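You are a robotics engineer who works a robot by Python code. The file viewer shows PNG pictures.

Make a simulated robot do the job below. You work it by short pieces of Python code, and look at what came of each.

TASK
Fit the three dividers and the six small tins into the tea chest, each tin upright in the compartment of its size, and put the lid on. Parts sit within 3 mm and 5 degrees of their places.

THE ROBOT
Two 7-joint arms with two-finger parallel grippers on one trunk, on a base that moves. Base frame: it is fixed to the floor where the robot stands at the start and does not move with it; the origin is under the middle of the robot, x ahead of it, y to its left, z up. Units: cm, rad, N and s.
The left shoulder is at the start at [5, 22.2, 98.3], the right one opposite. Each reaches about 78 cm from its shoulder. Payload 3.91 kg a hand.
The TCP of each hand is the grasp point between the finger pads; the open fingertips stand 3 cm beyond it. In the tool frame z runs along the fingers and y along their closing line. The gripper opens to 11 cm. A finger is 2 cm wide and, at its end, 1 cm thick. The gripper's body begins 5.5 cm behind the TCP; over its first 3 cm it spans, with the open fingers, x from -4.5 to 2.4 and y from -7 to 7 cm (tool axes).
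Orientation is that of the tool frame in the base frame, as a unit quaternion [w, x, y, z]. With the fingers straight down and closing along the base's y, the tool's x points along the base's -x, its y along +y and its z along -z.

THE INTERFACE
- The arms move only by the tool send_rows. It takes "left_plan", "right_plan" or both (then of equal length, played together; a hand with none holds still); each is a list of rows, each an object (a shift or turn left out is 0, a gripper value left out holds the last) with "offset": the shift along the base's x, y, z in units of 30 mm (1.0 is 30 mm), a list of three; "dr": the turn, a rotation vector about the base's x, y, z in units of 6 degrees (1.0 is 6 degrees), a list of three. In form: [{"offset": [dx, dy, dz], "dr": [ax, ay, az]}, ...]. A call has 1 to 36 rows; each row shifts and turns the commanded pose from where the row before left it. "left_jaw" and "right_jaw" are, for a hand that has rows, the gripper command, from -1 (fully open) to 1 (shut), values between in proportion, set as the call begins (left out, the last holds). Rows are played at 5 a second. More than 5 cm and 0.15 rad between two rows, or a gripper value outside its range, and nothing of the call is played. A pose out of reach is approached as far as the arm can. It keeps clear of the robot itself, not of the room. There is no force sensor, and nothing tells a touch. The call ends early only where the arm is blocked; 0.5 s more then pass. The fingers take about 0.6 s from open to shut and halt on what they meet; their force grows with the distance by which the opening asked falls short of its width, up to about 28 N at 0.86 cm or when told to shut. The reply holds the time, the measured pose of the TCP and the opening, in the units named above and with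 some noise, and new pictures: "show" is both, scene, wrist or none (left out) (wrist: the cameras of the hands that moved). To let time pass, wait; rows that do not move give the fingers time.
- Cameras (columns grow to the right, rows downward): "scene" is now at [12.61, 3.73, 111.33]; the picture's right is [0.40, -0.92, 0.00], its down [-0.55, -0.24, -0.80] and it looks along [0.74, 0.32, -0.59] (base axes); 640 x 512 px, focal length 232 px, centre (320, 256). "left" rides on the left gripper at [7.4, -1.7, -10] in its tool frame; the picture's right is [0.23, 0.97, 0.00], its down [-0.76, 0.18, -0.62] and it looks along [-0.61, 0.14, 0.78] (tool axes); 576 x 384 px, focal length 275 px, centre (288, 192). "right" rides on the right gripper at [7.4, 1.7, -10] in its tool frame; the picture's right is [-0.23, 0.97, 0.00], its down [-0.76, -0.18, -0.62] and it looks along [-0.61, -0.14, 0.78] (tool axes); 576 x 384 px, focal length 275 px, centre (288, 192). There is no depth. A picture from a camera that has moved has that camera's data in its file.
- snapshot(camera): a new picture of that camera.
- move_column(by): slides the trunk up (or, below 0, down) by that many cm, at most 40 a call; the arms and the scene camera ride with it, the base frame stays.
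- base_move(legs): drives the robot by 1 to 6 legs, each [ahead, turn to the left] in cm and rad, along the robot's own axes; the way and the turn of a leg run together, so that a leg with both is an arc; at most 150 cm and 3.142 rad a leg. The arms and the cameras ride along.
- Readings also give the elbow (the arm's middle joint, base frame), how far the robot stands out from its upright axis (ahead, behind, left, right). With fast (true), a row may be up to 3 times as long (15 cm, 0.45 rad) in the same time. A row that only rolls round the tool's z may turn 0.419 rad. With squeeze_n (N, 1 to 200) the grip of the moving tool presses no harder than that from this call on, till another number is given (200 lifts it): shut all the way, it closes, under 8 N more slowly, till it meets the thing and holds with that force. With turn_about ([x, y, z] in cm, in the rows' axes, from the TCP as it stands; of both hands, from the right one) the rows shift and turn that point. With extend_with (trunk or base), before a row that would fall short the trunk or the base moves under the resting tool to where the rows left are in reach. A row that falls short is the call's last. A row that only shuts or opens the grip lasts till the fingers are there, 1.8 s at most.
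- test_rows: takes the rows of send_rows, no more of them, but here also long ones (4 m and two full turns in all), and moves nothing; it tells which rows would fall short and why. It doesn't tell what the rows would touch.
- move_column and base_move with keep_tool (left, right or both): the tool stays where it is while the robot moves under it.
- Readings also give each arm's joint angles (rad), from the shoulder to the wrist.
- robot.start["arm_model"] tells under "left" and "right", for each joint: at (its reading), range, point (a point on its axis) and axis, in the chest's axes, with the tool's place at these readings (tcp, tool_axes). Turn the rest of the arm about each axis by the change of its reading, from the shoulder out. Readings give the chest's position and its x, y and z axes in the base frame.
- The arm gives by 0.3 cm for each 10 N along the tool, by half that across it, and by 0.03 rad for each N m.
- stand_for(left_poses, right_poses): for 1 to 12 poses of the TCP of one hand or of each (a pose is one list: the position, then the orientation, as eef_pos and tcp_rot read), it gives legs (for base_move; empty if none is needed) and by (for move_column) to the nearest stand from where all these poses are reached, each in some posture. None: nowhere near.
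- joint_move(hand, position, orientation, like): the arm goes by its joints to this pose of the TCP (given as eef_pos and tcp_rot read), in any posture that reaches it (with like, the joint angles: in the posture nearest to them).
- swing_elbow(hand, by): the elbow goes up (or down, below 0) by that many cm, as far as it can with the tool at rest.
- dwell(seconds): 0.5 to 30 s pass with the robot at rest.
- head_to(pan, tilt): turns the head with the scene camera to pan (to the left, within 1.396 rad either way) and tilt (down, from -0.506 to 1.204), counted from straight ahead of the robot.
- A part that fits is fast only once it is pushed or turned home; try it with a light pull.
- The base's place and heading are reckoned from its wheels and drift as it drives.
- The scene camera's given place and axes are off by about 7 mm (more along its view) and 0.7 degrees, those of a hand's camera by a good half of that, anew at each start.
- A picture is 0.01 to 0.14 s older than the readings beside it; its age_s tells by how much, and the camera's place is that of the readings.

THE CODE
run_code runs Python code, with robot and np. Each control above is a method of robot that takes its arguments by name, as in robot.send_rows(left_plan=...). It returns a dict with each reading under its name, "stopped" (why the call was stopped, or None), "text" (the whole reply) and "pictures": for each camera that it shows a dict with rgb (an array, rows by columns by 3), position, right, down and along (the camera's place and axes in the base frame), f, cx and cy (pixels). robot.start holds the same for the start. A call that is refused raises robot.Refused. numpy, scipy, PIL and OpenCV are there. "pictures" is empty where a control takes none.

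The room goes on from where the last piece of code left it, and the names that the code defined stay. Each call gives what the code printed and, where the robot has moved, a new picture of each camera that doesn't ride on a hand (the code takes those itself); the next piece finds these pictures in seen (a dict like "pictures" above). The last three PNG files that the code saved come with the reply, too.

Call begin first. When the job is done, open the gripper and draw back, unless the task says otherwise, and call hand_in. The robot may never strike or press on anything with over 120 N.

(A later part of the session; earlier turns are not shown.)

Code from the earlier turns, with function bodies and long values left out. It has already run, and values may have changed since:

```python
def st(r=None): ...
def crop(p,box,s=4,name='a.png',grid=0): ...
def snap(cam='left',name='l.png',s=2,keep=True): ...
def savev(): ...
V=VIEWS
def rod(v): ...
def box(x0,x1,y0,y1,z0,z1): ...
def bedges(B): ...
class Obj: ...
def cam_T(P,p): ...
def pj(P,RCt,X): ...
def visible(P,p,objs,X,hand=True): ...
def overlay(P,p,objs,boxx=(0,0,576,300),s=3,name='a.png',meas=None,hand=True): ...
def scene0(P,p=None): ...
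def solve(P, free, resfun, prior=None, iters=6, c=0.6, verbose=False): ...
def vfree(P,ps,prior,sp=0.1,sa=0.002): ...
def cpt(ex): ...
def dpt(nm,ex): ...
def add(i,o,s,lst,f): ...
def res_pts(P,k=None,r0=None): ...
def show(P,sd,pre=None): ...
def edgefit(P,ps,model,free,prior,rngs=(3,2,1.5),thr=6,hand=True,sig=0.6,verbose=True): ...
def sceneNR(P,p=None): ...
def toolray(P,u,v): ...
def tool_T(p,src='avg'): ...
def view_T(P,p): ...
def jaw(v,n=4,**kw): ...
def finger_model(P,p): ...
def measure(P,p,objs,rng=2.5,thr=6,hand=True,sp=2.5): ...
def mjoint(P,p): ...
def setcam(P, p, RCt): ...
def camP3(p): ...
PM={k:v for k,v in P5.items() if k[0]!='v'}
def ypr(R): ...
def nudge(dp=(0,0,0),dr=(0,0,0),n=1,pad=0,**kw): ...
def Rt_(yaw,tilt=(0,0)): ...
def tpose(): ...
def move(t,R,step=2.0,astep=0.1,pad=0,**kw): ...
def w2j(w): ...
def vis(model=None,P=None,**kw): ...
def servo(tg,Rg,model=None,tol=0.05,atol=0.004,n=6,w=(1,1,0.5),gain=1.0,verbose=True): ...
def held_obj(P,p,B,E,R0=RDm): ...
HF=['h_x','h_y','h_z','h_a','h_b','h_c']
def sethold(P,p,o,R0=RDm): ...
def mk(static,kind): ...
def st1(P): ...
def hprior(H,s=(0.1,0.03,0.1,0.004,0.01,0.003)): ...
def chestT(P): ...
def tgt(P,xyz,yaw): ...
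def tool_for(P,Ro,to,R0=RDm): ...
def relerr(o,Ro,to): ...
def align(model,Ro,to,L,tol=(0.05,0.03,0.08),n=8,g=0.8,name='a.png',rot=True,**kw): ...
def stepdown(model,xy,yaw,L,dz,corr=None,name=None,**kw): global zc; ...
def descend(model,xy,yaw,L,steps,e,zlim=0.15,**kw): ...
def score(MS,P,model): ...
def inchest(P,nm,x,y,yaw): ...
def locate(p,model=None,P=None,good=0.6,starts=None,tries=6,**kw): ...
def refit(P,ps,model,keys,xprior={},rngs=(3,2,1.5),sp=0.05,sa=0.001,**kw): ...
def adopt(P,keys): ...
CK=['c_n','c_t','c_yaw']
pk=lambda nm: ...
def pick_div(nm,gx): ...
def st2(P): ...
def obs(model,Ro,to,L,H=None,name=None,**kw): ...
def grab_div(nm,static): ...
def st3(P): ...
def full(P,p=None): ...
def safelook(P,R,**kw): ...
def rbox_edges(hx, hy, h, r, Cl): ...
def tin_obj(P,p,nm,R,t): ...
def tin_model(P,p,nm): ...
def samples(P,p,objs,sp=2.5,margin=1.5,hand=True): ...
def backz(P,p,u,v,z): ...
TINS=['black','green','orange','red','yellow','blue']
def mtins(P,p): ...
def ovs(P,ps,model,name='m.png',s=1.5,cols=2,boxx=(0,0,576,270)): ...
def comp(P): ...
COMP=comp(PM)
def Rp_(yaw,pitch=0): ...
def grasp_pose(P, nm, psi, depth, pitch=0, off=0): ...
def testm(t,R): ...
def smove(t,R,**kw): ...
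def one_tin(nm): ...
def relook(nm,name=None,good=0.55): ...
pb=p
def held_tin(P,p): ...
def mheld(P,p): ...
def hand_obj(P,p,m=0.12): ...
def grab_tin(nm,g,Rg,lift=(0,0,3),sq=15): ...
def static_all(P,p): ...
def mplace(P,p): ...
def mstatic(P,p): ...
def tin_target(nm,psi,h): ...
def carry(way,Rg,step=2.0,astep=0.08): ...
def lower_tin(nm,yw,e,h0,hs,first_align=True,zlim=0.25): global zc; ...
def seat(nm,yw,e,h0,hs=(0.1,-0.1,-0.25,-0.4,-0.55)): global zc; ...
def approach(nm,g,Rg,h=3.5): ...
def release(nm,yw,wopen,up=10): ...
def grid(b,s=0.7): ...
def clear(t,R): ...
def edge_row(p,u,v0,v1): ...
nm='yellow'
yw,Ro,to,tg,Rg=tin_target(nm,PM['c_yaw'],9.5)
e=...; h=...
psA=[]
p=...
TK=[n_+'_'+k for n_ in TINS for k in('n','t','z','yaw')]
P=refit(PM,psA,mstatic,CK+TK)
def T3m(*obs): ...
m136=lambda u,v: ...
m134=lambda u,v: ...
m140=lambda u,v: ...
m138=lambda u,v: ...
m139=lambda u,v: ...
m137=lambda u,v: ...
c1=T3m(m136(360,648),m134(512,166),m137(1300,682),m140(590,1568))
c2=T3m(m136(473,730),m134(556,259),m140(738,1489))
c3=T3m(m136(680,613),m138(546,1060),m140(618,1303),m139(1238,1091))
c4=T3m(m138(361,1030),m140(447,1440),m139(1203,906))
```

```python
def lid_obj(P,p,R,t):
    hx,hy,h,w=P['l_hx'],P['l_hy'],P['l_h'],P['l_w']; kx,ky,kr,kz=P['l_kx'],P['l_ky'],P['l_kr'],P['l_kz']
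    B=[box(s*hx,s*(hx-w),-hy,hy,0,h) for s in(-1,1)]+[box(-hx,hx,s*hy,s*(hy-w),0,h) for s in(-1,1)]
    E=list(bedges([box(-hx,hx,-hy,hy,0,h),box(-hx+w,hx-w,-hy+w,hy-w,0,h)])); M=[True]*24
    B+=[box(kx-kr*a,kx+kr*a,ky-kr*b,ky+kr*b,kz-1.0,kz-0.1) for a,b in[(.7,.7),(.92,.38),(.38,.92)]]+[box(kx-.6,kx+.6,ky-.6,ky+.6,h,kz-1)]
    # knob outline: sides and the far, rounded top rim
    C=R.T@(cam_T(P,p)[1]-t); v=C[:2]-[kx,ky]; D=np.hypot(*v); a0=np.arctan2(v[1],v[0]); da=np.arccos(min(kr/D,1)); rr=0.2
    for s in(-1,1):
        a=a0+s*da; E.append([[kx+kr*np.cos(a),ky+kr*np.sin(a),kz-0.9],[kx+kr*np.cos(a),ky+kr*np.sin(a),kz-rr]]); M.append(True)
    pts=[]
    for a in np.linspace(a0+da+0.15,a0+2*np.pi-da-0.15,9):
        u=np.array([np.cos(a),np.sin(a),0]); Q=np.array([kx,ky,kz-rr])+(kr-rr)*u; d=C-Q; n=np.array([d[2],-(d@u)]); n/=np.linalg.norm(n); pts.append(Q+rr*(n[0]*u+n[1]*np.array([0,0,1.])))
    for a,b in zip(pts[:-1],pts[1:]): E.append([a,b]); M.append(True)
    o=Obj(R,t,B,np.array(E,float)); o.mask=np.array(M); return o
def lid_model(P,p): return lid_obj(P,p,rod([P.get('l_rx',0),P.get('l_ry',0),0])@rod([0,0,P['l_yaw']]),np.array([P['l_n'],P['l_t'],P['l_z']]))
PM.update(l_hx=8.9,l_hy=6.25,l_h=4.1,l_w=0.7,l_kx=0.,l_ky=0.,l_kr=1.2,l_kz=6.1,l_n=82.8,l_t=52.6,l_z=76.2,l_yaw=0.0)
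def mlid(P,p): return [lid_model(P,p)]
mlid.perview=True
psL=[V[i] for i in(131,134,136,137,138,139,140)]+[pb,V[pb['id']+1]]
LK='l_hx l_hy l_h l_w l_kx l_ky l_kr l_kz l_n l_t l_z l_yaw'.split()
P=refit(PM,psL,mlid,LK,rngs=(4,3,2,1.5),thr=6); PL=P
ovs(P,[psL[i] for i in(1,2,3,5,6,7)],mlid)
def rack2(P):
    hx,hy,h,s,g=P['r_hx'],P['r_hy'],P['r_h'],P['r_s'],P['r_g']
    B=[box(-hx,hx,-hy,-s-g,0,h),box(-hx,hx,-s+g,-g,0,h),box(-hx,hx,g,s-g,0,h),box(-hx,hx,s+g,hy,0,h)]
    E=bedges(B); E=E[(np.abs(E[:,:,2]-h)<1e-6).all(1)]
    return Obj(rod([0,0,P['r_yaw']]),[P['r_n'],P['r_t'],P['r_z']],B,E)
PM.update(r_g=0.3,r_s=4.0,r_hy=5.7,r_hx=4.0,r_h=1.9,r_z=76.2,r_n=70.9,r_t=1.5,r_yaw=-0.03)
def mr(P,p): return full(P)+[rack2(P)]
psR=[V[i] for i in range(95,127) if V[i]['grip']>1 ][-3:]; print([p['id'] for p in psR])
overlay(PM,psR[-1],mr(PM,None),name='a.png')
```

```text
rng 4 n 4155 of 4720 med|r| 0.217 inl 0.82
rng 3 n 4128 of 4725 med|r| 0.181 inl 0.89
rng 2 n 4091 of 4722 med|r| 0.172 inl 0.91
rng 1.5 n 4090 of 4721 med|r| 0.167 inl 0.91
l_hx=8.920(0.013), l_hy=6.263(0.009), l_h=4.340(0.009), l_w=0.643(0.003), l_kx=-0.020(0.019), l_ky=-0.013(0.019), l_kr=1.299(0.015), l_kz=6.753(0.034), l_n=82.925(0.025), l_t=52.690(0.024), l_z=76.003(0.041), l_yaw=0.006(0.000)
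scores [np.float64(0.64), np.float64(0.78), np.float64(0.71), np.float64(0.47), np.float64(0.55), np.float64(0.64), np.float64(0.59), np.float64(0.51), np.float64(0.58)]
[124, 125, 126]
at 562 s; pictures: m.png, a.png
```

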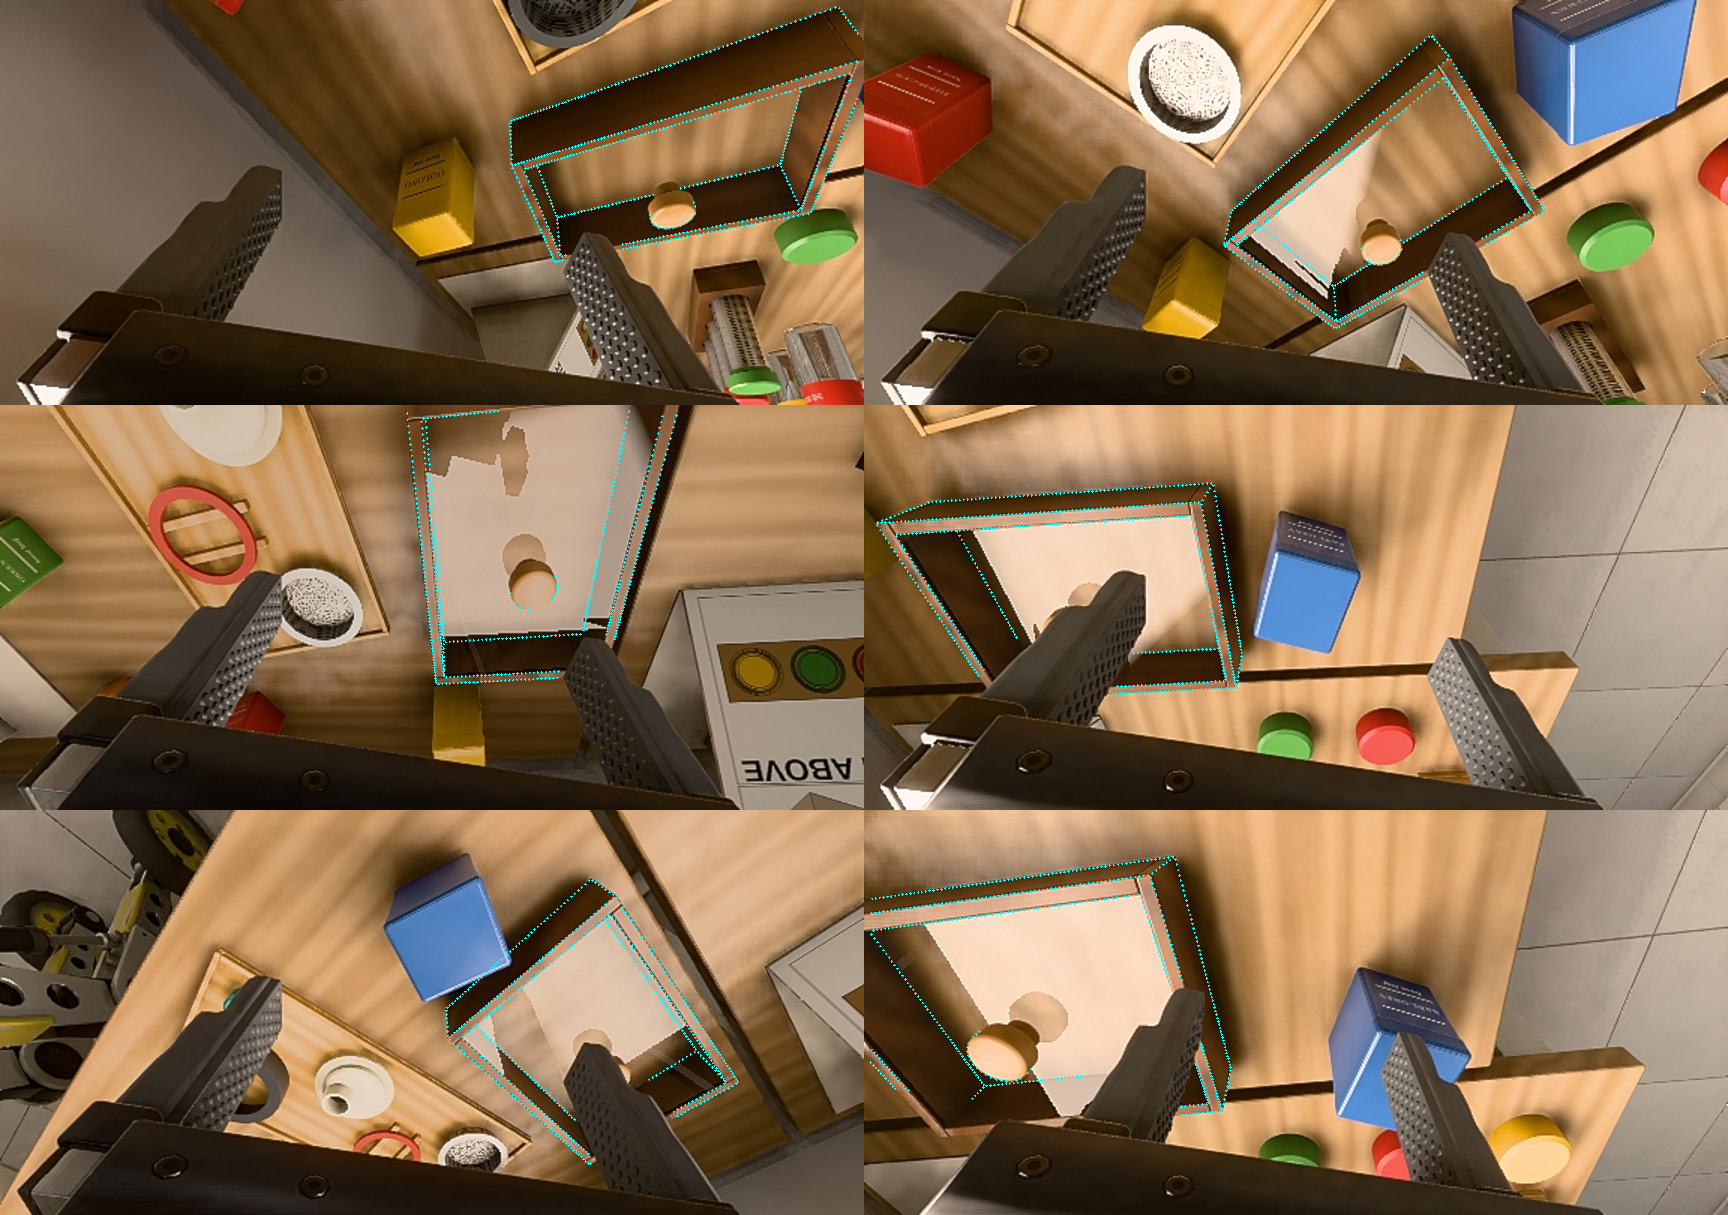

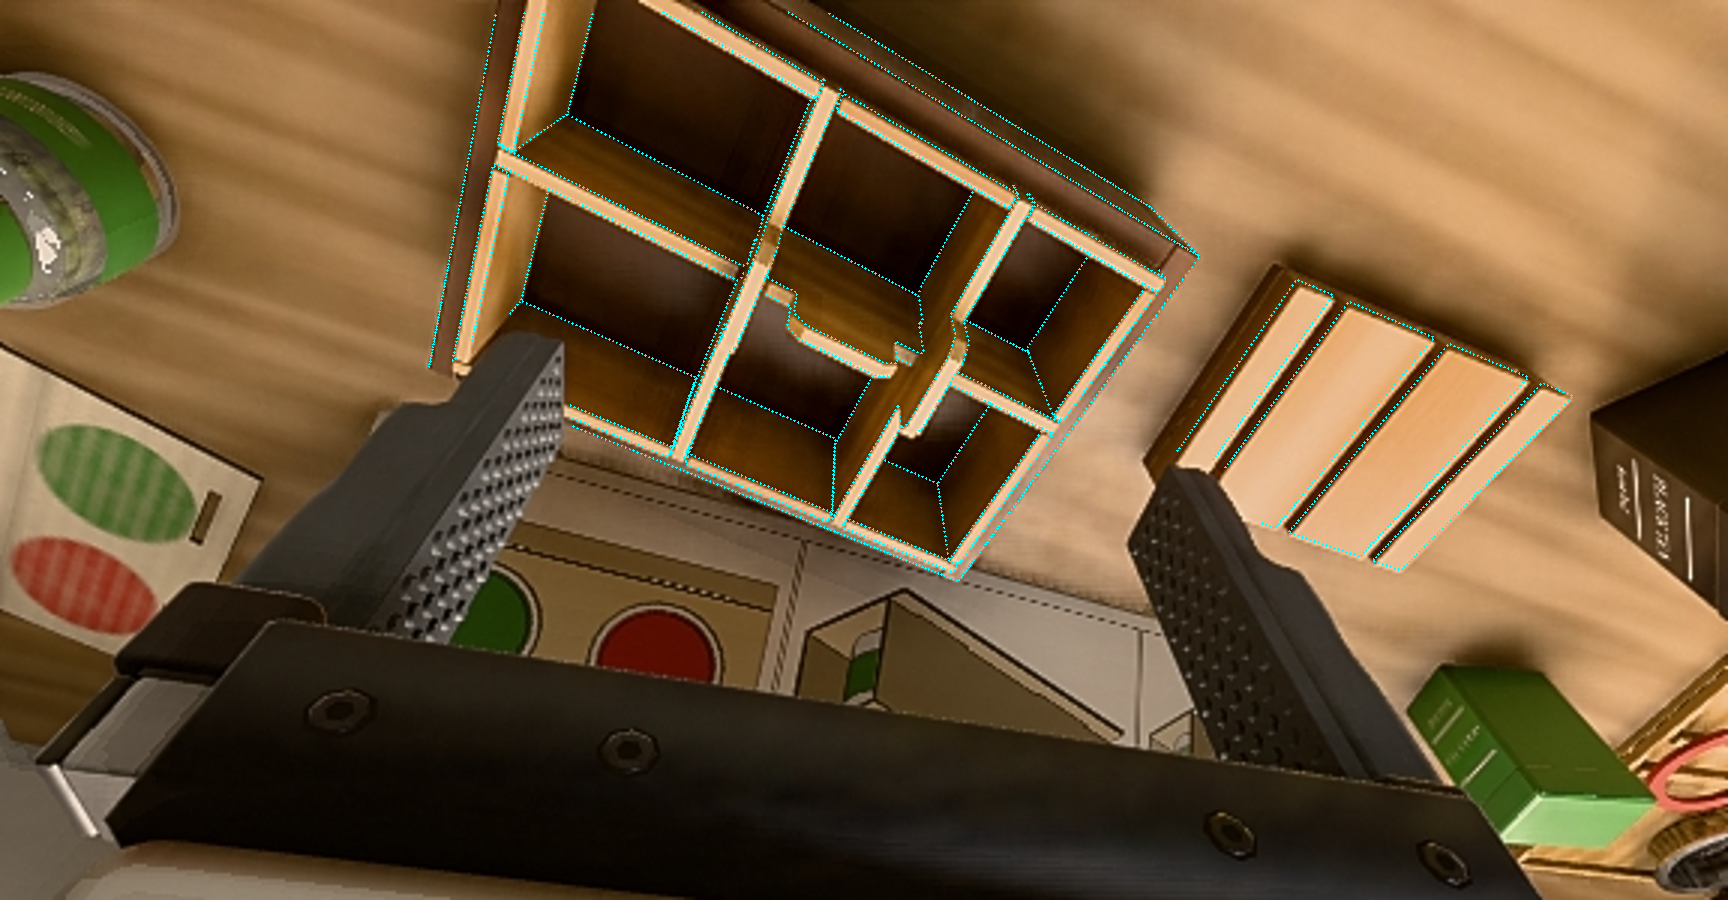

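```python
import inspect
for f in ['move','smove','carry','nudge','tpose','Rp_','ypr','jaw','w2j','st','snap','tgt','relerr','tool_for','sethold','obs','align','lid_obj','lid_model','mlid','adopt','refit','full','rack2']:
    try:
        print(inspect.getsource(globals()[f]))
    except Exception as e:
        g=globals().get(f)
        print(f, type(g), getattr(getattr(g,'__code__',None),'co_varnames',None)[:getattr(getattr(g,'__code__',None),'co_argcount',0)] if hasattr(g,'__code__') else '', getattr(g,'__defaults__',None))
print(LK, HF, CK)
print({k:round(float(v),3) for k,v in PL.items() if k.startswith('l_')})
print({k:round(float(v),3) for k,v in PM.items() if k[:2] in('c_','k_','h_','r_')})
print(st())
```

```text
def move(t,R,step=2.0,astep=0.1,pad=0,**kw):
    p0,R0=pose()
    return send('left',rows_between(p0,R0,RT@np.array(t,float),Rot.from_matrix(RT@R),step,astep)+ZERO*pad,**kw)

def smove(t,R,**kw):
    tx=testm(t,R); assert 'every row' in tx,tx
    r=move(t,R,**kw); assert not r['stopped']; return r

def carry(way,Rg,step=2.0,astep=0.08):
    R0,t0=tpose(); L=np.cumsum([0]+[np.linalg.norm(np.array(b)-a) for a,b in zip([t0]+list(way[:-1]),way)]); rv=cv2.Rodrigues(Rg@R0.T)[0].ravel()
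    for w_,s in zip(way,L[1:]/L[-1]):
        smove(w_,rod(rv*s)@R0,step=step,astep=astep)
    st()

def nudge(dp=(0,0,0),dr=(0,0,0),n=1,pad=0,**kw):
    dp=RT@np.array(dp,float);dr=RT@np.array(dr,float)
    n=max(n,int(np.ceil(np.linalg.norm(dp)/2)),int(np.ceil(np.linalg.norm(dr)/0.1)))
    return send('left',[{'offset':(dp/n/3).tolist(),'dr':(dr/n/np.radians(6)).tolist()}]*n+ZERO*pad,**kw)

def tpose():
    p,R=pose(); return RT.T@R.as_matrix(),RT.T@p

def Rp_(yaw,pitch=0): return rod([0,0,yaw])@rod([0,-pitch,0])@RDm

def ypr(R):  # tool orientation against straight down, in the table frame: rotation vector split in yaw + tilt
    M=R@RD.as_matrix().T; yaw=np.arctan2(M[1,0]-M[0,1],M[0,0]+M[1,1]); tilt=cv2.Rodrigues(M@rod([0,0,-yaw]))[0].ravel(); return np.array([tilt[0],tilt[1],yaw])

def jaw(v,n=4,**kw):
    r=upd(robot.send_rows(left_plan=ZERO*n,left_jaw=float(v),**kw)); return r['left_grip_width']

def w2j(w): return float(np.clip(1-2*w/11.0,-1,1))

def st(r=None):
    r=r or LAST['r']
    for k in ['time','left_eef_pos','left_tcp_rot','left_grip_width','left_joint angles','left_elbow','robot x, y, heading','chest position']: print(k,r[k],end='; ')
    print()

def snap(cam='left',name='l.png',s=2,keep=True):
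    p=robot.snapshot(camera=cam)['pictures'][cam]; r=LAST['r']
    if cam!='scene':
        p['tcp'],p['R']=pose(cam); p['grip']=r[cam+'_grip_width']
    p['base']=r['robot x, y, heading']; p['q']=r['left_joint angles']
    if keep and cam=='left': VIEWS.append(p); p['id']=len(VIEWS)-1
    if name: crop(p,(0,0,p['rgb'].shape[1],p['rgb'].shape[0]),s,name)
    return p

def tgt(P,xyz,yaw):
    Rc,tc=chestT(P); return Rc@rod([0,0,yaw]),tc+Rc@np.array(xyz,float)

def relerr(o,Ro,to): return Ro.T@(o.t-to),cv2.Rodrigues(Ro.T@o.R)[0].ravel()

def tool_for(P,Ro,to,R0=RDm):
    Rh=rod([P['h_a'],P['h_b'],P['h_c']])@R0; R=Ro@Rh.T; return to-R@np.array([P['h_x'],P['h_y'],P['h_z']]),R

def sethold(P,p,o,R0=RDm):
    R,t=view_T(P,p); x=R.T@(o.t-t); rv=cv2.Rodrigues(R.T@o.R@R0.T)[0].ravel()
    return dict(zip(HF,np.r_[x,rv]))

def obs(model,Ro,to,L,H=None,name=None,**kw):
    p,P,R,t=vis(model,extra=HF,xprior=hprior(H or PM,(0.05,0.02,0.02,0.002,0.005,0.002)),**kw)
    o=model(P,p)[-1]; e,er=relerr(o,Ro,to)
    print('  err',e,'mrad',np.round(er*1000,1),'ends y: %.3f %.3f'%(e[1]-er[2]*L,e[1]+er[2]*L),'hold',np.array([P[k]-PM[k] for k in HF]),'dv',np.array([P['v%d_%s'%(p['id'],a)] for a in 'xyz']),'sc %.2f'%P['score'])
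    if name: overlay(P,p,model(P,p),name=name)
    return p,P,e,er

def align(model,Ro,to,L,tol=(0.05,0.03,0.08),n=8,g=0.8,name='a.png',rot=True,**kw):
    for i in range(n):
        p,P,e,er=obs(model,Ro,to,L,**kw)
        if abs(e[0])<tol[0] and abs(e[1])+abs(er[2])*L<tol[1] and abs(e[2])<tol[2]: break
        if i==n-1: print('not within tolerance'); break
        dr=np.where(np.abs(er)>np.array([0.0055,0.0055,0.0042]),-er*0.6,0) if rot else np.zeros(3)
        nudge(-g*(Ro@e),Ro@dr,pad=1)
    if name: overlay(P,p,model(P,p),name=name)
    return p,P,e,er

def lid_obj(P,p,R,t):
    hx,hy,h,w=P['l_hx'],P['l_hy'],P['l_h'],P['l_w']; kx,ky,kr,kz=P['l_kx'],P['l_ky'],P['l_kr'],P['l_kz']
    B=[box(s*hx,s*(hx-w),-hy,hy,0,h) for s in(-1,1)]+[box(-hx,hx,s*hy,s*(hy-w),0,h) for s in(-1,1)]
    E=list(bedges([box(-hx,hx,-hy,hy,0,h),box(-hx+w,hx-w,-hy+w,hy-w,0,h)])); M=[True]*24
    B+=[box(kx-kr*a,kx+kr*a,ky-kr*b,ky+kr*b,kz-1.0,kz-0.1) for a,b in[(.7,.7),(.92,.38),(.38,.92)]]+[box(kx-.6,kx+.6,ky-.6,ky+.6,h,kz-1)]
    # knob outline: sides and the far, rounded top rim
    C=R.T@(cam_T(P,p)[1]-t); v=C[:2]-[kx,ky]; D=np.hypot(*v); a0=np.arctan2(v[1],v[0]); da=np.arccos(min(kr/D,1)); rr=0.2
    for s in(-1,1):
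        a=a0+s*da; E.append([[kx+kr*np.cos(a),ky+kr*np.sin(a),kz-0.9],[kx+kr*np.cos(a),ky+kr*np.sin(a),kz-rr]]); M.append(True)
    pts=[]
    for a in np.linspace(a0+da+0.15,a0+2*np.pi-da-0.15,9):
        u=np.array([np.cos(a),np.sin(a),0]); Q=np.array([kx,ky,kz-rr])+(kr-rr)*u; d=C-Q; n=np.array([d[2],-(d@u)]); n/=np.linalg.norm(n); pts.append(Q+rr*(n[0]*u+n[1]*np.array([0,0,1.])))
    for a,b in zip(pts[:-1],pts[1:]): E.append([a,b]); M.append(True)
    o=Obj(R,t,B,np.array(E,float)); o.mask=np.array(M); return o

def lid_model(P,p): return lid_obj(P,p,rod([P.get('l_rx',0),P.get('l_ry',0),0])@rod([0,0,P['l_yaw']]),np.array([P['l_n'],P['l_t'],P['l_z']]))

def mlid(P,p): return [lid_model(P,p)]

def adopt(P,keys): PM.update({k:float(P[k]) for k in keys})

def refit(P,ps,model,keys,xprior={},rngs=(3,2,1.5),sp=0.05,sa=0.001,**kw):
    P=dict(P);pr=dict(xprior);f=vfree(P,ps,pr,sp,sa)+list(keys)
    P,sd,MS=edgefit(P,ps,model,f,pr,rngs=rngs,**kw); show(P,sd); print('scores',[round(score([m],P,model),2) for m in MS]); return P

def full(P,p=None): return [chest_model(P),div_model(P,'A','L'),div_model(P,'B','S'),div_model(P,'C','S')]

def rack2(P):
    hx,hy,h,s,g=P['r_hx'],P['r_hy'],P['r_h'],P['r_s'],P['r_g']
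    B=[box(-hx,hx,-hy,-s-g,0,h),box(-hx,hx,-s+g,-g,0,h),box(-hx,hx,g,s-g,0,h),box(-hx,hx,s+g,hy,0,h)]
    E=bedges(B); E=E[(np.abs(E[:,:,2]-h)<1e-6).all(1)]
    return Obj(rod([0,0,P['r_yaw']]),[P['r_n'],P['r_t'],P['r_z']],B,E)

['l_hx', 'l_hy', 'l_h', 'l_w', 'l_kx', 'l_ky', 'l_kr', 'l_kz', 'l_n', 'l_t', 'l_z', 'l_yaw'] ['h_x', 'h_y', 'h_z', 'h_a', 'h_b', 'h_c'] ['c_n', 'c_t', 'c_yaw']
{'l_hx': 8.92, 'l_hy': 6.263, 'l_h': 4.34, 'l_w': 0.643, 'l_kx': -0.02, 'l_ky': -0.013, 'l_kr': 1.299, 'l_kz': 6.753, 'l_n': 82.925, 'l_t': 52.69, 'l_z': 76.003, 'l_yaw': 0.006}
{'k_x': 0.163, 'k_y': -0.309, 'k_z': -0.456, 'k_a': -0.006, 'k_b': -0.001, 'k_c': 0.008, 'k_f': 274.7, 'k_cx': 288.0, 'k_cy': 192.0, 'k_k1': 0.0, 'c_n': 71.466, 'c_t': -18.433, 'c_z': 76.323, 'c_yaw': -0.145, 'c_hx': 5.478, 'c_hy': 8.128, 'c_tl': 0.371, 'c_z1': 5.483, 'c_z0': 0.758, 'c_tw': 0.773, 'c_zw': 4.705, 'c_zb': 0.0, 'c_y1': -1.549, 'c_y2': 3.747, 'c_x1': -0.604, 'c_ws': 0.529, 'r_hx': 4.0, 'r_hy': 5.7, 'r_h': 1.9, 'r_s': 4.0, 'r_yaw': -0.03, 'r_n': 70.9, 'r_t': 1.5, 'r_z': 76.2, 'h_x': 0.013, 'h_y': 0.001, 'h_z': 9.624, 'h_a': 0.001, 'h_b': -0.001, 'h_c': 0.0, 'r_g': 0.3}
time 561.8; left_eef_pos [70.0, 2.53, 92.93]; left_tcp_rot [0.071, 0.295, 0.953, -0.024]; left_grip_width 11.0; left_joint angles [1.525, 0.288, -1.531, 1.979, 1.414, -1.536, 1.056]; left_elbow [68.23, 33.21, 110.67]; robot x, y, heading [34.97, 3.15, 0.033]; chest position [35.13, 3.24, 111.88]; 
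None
at 562 s; pictures: none, as the robot has not moved
```

```python
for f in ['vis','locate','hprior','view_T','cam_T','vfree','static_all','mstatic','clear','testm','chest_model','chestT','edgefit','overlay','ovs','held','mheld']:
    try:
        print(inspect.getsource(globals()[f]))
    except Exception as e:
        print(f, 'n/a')
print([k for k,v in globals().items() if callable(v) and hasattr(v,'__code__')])
p=snap('scene','s.png',2)
p=snap('left','l.png',2)
print(len(V))
```

```text
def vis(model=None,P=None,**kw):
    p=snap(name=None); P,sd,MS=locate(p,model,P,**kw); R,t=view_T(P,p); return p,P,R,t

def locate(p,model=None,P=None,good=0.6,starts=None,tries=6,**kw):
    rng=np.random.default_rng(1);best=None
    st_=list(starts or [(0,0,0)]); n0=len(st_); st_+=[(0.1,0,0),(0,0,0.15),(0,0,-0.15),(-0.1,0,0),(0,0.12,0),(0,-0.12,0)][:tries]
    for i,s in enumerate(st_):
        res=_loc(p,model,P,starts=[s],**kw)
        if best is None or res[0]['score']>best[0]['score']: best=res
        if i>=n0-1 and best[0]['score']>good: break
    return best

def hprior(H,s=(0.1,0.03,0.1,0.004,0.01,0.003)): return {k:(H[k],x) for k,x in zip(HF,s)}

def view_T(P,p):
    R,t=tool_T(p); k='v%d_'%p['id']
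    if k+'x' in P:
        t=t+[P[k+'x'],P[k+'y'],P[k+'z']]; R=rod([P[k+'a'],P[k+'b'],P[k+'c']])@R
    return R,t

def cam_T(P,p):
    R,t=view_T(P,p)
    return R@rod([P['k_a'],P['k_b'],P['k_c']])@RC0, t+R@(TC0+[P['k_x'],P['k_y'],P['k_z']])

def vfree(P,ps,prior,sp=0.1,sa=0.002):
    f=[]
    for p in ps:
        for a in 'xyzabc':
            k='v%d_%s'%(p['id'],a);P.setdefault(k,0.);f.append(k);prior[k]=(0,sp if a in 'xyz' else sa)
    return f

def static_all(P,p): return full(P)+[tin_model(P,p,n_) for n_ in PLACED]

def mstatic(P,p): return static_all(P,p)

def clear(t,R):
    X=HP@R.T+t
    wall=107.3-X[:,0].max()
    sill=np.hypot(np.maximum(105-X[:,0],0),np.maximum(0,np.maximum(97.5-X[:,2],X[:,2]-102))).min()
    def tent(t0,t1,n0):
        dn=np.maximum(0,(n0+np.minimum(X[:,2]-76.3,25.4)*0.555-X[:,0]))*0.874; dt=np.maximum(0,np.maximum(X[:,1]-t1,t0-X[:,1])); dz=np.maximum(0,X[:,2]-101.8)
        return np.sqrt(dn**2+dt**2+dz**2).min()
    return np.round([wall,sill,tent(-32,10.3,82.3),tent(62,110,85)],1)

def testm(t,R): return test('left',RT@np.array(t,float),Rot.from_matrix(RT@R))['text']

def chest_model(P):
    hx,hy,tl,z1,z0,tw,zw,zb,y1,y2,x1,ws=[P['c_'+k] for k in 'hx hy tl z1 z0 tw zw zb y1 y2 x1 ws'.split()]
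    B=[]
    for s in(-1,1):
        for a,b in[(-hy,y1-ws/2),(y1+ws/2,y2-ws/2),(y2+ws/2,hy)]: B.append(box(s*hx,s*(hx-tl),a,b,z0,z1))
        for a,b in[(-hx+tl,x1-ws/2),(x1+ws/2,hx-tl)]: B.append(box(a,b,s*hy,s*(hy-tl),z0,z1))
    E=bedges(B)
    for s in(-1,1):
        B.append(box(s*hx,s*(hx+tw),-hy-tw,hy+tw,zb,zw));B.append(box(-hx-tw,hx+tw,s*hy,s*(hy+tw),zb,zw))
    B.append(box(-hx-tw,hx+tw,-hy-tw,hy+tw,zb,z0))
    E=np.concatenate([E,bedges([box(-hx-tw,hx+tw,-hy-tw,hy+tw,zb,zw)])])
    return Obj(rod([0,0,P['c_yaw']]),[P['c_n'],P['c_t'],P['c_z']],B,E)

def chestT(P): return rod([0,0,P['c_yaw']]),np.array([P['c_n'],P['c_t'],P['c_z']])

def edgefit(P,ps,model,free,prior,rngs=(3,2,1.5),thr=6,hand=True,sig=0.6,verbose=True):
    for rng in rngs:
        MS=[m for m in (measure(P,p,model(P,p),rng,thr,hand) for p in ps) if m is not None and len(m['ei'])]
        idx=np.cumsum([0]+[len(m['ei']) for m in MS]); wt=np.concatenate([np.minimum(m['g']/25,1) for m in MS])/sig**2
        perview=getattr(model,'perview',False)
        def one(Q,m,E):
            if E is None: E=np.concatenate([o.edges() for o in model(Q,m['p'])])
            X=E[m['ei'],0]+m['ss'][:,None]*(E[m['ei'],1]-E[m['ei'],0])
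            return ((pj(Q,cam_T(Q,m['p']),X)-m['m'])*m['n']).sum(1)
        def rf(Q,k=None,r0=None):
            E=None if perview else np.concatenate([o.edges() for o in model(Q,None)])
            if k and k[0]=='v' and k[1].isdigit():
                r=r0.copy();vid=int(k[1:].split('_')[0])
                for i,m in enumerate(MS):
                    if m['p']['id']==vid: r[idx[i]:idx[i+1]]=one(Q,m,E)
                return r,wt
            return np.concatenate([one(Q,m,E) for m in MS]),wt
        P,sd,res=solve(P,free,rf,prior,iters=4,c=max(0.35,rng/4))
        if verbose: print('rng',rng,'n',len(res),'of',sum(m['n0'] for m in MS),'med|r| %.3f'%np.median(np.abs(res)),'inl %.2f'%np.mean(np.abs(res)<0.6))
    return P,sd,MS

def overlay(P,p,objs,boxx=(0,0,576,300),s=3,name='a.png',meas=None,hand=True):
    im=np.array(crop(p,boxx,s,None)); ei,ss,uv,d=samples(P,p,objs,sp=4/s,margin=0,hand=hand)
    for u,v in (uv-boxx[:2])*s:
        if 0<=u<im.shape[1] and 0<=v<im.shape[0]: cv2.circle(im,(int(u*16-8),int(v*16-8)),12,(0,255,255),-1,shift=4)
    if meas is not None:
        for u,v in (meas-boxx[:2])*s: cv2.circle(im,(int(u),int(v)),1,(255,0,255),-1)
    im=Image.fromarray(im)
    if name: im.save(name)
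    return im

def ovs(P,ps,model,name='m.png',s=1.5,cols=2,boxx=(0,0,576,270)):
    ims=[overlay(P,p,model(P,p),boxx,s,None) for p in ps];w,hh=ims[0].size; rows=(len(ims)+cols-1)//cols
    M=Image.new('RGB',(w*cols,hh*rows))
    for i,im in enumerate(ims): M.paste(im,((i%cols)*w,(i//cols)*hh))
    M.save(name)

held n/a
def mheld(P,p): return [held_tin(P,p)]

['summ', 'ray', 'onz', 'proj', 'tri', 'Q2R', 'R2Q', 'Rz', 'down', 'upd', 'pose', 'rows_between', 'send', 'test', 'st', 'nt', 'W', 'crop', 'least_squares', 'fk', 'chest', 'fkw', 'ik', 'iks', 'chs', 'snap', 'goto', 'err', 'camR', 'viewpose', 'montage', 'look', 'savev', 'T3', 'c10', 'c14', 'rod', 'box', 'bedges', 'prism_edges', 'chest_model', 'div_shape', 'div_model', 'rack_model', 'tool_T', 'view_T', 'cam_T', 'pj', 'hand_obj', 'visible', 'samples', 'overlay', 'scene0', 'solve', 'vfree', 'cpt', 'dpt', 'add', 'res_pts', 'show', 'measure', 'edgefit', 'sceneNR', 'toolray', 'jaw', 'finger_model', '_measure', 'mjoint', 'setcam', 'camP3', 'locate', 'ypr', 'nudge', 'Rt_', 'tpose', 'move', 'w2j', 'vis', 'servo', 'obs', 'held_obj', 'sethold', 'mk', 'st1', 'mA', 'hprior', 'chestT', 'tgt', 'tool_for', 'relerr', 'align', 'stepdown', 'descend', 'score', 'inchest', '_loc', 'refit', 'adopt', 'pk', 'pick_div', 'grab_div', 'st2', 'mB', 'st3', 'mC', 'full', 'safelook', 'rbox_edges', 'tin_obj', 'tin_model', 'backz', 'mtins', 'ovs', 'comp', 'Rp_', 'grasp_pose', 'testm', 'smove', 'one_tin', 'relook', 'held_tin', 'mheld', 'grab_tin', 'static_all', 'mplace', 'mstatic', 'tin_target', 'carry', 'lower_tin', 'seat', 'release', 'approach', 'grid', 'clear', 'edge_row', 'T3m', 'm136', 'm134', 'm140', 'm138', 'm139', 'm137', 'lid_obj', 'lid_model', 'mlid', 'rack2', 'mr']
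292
at 562 s; pictures: s.png, l.png
```

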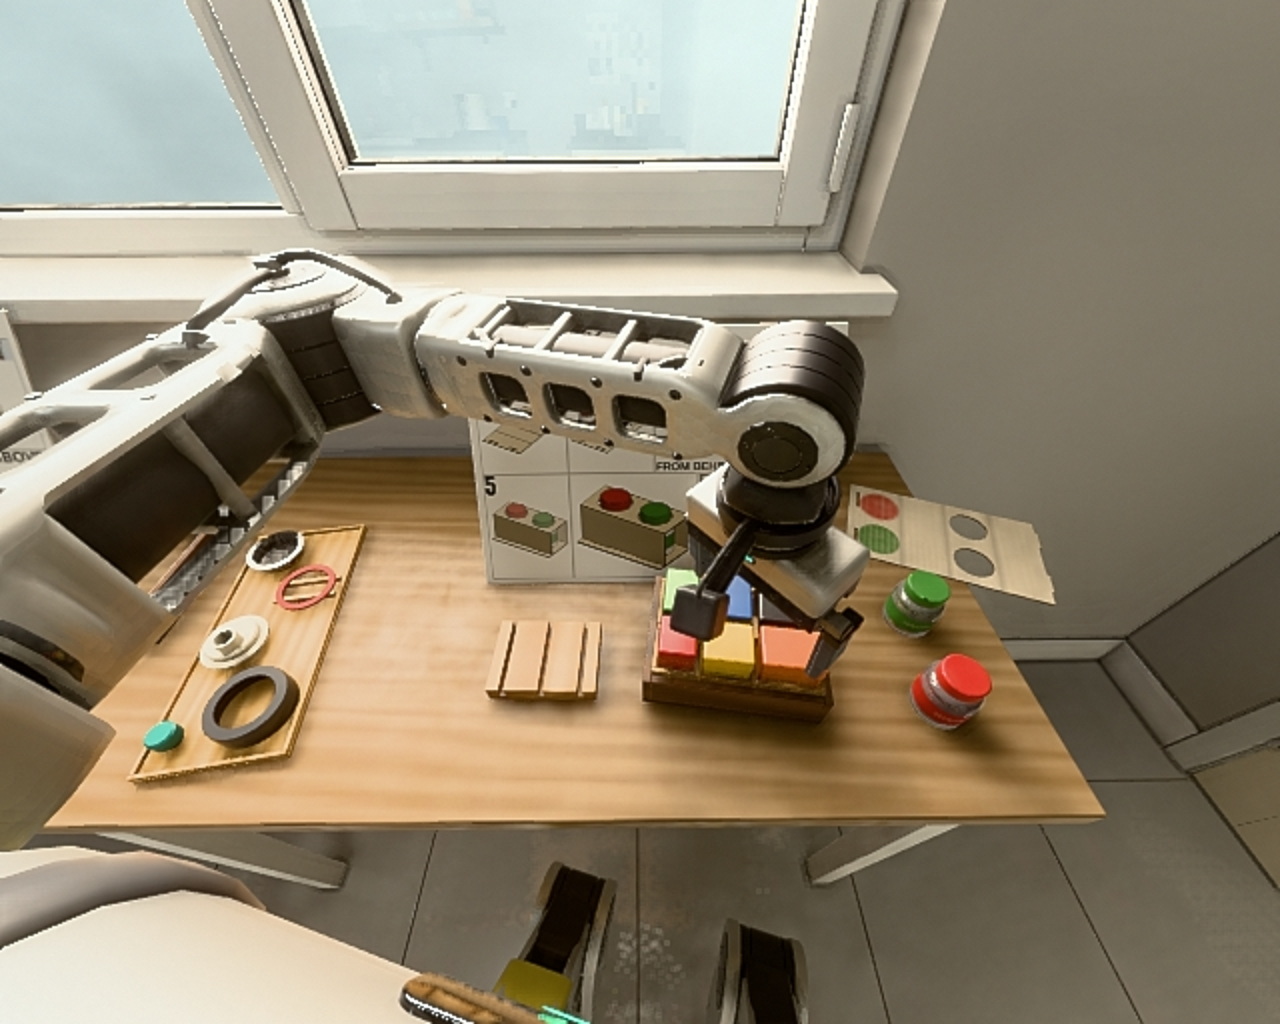

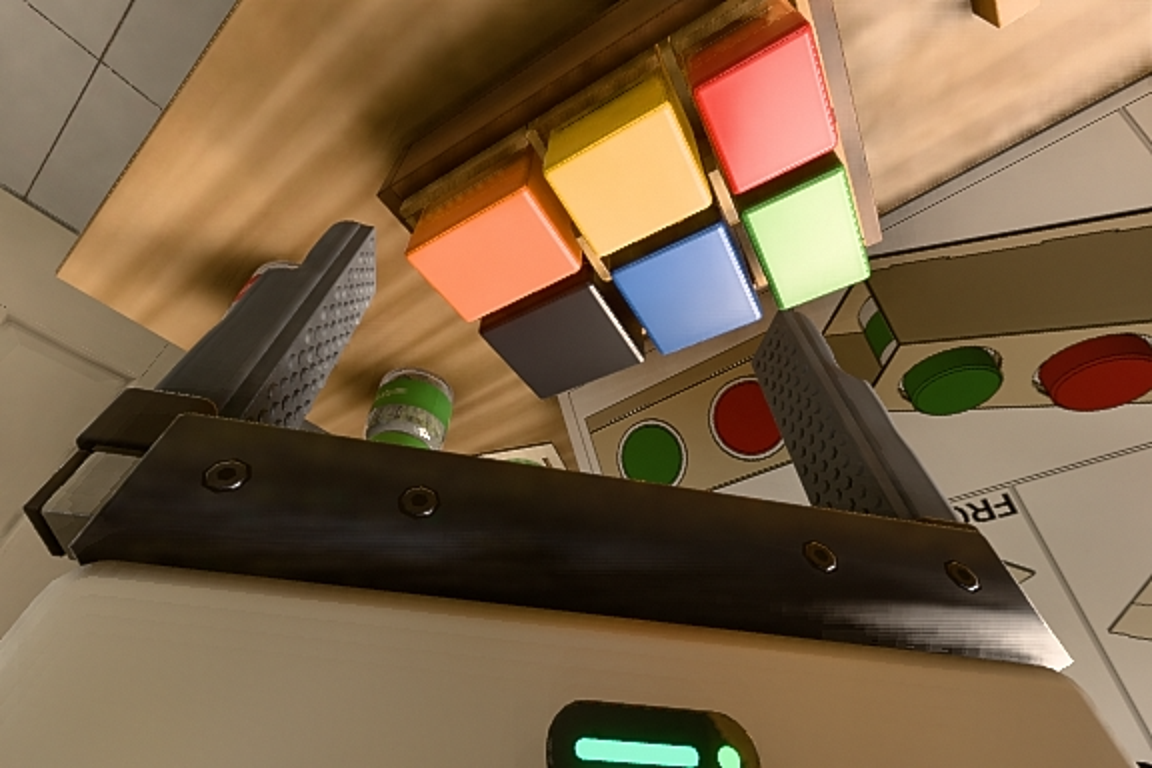

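```python
adopt(PL,LK)
GZ=7.85
Rg=Rp_(PM['c_yaw'],0)
tF=np.array([PM['c_n'],PM['c_t'],PM['c_z']+PM['c_zw']+GZ])
print(tF, clear(tF,Rg))
smove(tF+[0,0,6],Rg,pad=1); jaw(w2j(2.6)); st()
DRY=[]
for h in (6,3.5,1.2):
    smove(tF+[0,0,h],Rg,step=1.0,pad=2)
    p,P,R,t=vis(mstatic,good=0.3); DRY.append(p)
    print(h,'cmd',np.round(tF+[0,0,h],2),'read',np.round(tpose()[1],2),'vis',np.round(t,2),np.round(ypr(R),4),'sc',round(P['score'],2))
overlay(P,p,mstatic(P,p)+[rack2(P)],name='a.png'); crop(DRY[0],(0,0,576,384),2,'b.png')
```

```text
[ 71.466 -18.433  88.878] [29.5 27.2 12.5 75.8]
time 567.2; left_eef_pos [73.93, 3.36, 94.89]; left_tcp_rot [-0.003, -0.077, 0.997, 0.0]; left_grip_width 2.56; left_joint angles [1.518, 0.236, -1.471, 1.728, 1.539, -1.663, 1.611]; left_elbow [68.84, 31.43, 111.31]; robot x, y, heading [34.97, 3.15, 0.033]; chest position [35.19, 3.26, 112.62]; 
6 cmd [ 71.47 -18.43  94.88] read [ 71.42 -18.45  94.89] vis [ 71.34 -18.48  94.85] [ 0.002 -0.007 -0.154] sc 0.42
3.5 cmd [ 71.47 -18.43  92.38] read [ 71.42 -18.42  92.39] vis [ 71.38 -18.4   92.26] [ 0.002 -0.007 -0.145] sc 0.47
1.2 cmd [ 71.47 -18.43  90.08] read [ 71.52 -18.41  90.12] vis [ 71.42 -18.41  90.06] [-0.006  0.003 -0.146] sc 0.4
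at 570 s; pictures: scene, a.png, b.png
```

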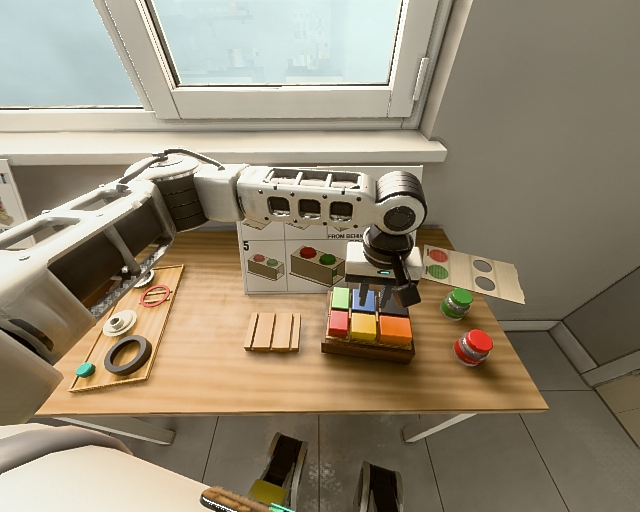

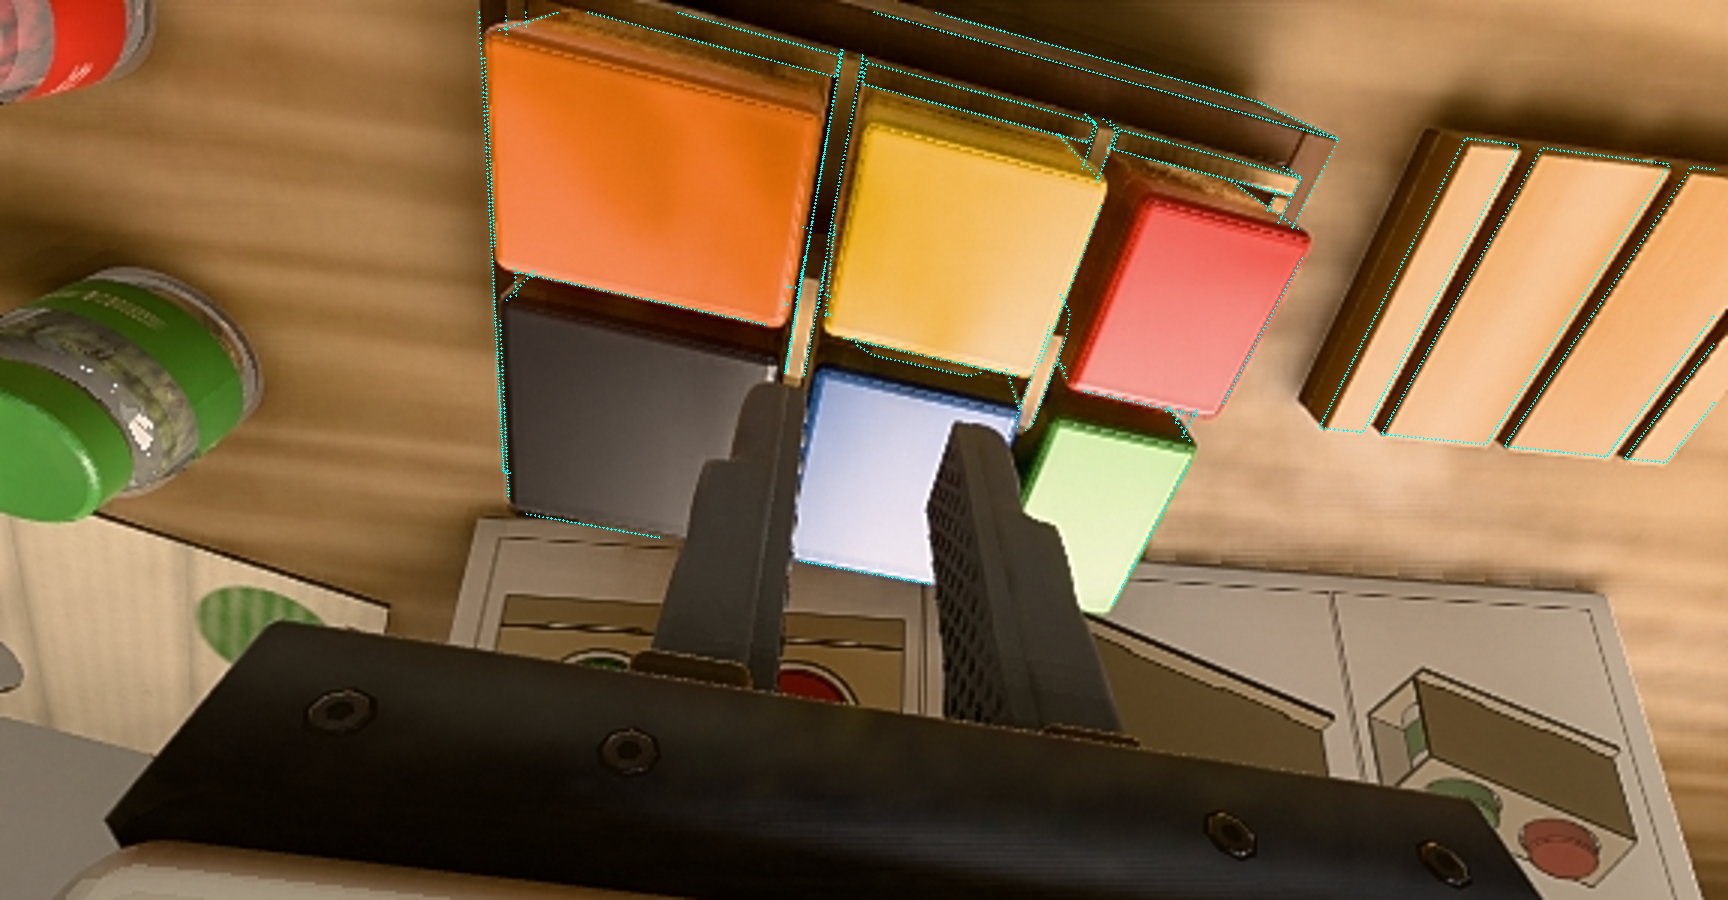

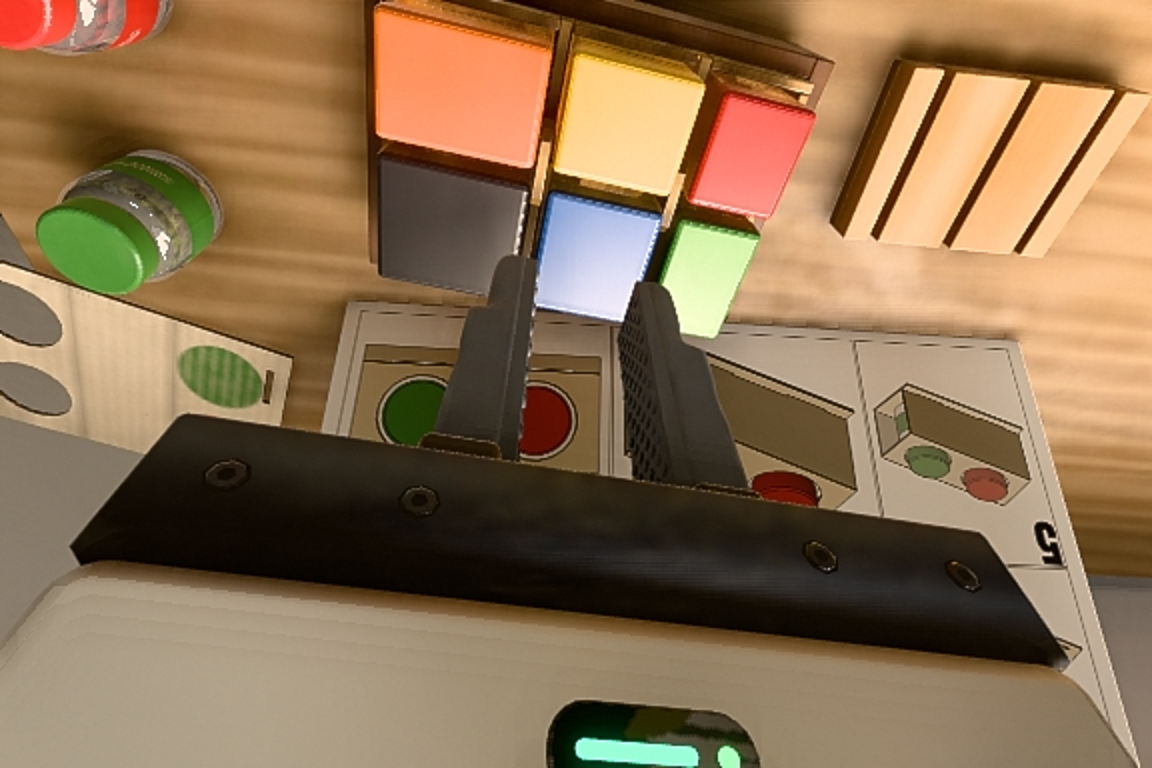

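```python
def mr2(P,p): return static_all(P,p)+[rack2(P)]
mr2.perview=True
RK=['r_hx','r_hy','r_h','r_s','r_yaw','r_n','r_t','r_g']
PR=refit(PM,DRY,mr2,RK,xprior={k:(PM[k],0.3 if k!='r_yaw' else 0.03) for k in RK})
print({k:round(PR[k],3) for k in RK})
for p in DRY: print([round(PR['v%d_%s'%(p['id'],a)],3) for a in 'xyzabc'])
adopt(PR,RK)
smove(np.array([72,-17,97]),Rg)
way=[(75,0,97),(77,12,97),(77,38,97),(80,52.7,96)]
for w_,y in zip(way,(0.3,0.7,1.3,1.58)):
    print(w_,y,clear(np.array(w_,float),Rp_(y)))
jaw(w2j(5.0))
for w_,y in zip(way,(0.3,0.7,1.3,1.58)):
    smove(np.array(w_,float),Rp_(y),astep=0.08); st()
p=snap(name=None); overlay(PM,p,mlid(PM,p),name='a.png')
```

```text
rng 3 n 2780 of 3343 med|r| 0.203 inl 0.78
rng 2 n 2786 of 3345 med|r| 0.181 inl 0.82
rng 1.5 n 2762 of 3346 med|r| 0.155 inl 0.87
r_hx=3.989(0.022), r_hy=5.607(0.030), r_h=1.945(0.132), r_s=4.012(0.022), r_yaw=-0.027(0.001), r_n=70.997(0.040), r_t=1.584(0.111), r_g=0.272(0.003)
scores [np.float64(0.58), np.float64(0.61), np.float64(0.53)]
{'r_hx': np.float64(3.989), 'r_hy': np.float64(5.607), 'r_h': np.float64(1.945), 'r_s': np.float64(4.012), 'r_yaw': np.float64(-0.027), 'r_n': np.float64(70.997), 'r_t': np.float64(1.584), 'r_g': np.float64(0.272)}
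[np.float64(0.048), np.float64(0.007), np.float64(-0.057), np.float64(0.0), np.float64(-0.001), np.float64(-0.0)]
[np.float64(0.004), np.float64(0.006), np.float64(-0.07), np.float64(0.0), np.float64(-0.001), np.float64(-0.002)]
[np.float64(-0.057), np.float64(-0.009), np.float64(-0.039), np.float64(0.0), np.float64(-0.001), np.float64(-0.001)]
(75, 0, 97) 0.3 [25.3 23.6 12.6 57.3]
(77, 12, 97) 0.7 [22.2 20.1  9.2 46.4]
(77, 38, 97) 1.3 [22.4 20.1 22.1 24.8]
(80, 52.7, 96) 1.58 [20.3 18.  33.  11. ]
time 574.7; left_eef_pos [71.58, 21.96, 97.04]; left_tcp_rot [-0.003, -0.294, 0.956, -0.001]; left_grip_width 4.93; left_joint angles [1.497, 0.88, -1.396, 2.105, 1.595, -1.693, 1.789]; left_elbow [59.16, 48.05, 112.49]; robot x, y, heading [34.97, 3.16, 0.033]; chest position [35.06, 3.31, 113.55]; 
time 576.4; left_eef_pos [70.0, 34.03, 96.88]; left_tcp_rot [-0.001, -0.479, 0.878, -0.001]; left_grip_width 4.93; left_joint angles [1.452, 1.269, -1.347, 2.131, 1.6, -1.682, 1.827]; left_elbow [49.52, 53.9, 112.75]; robot x, y, heading [34.97, 3.16, 0.033]; chest position [35.07, 3.29, 113.55]; 
time 579.5; left_eef_pos [62.62, 58.9, 97.04]; left_tcp_rot [0.001, 0.715, -0.699, 0.0]; left_grip_width 4.93; left_joint angles [1.349, 1.792, -1.286, 1.747, 1.632, -1.63, 1.524]; left_elbow [33.95, 54.79, 114.38]; robot x, y, heading [34.97, 3.15, 0.033]; chest position [35.23, 3.24, 112.71]; 
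time 581.5; left_eef_pos [61.21, 73.58, 95.97]; left_tcp_rot [0.0, 0.806, -0.592, -0.002]; left_grip_width 4.93; left_joint angles [1.274, 1.63, -1.237, 1.049, 1.564, -1.614, 1.265]; left_elbow [38.92, 55.65, 113.97]; robot x, y, heading [34.97, 3.15, 0.033]; chest position [35.16, 3.24, 113.28];
at 582 s; pictures: scene, a.png
```

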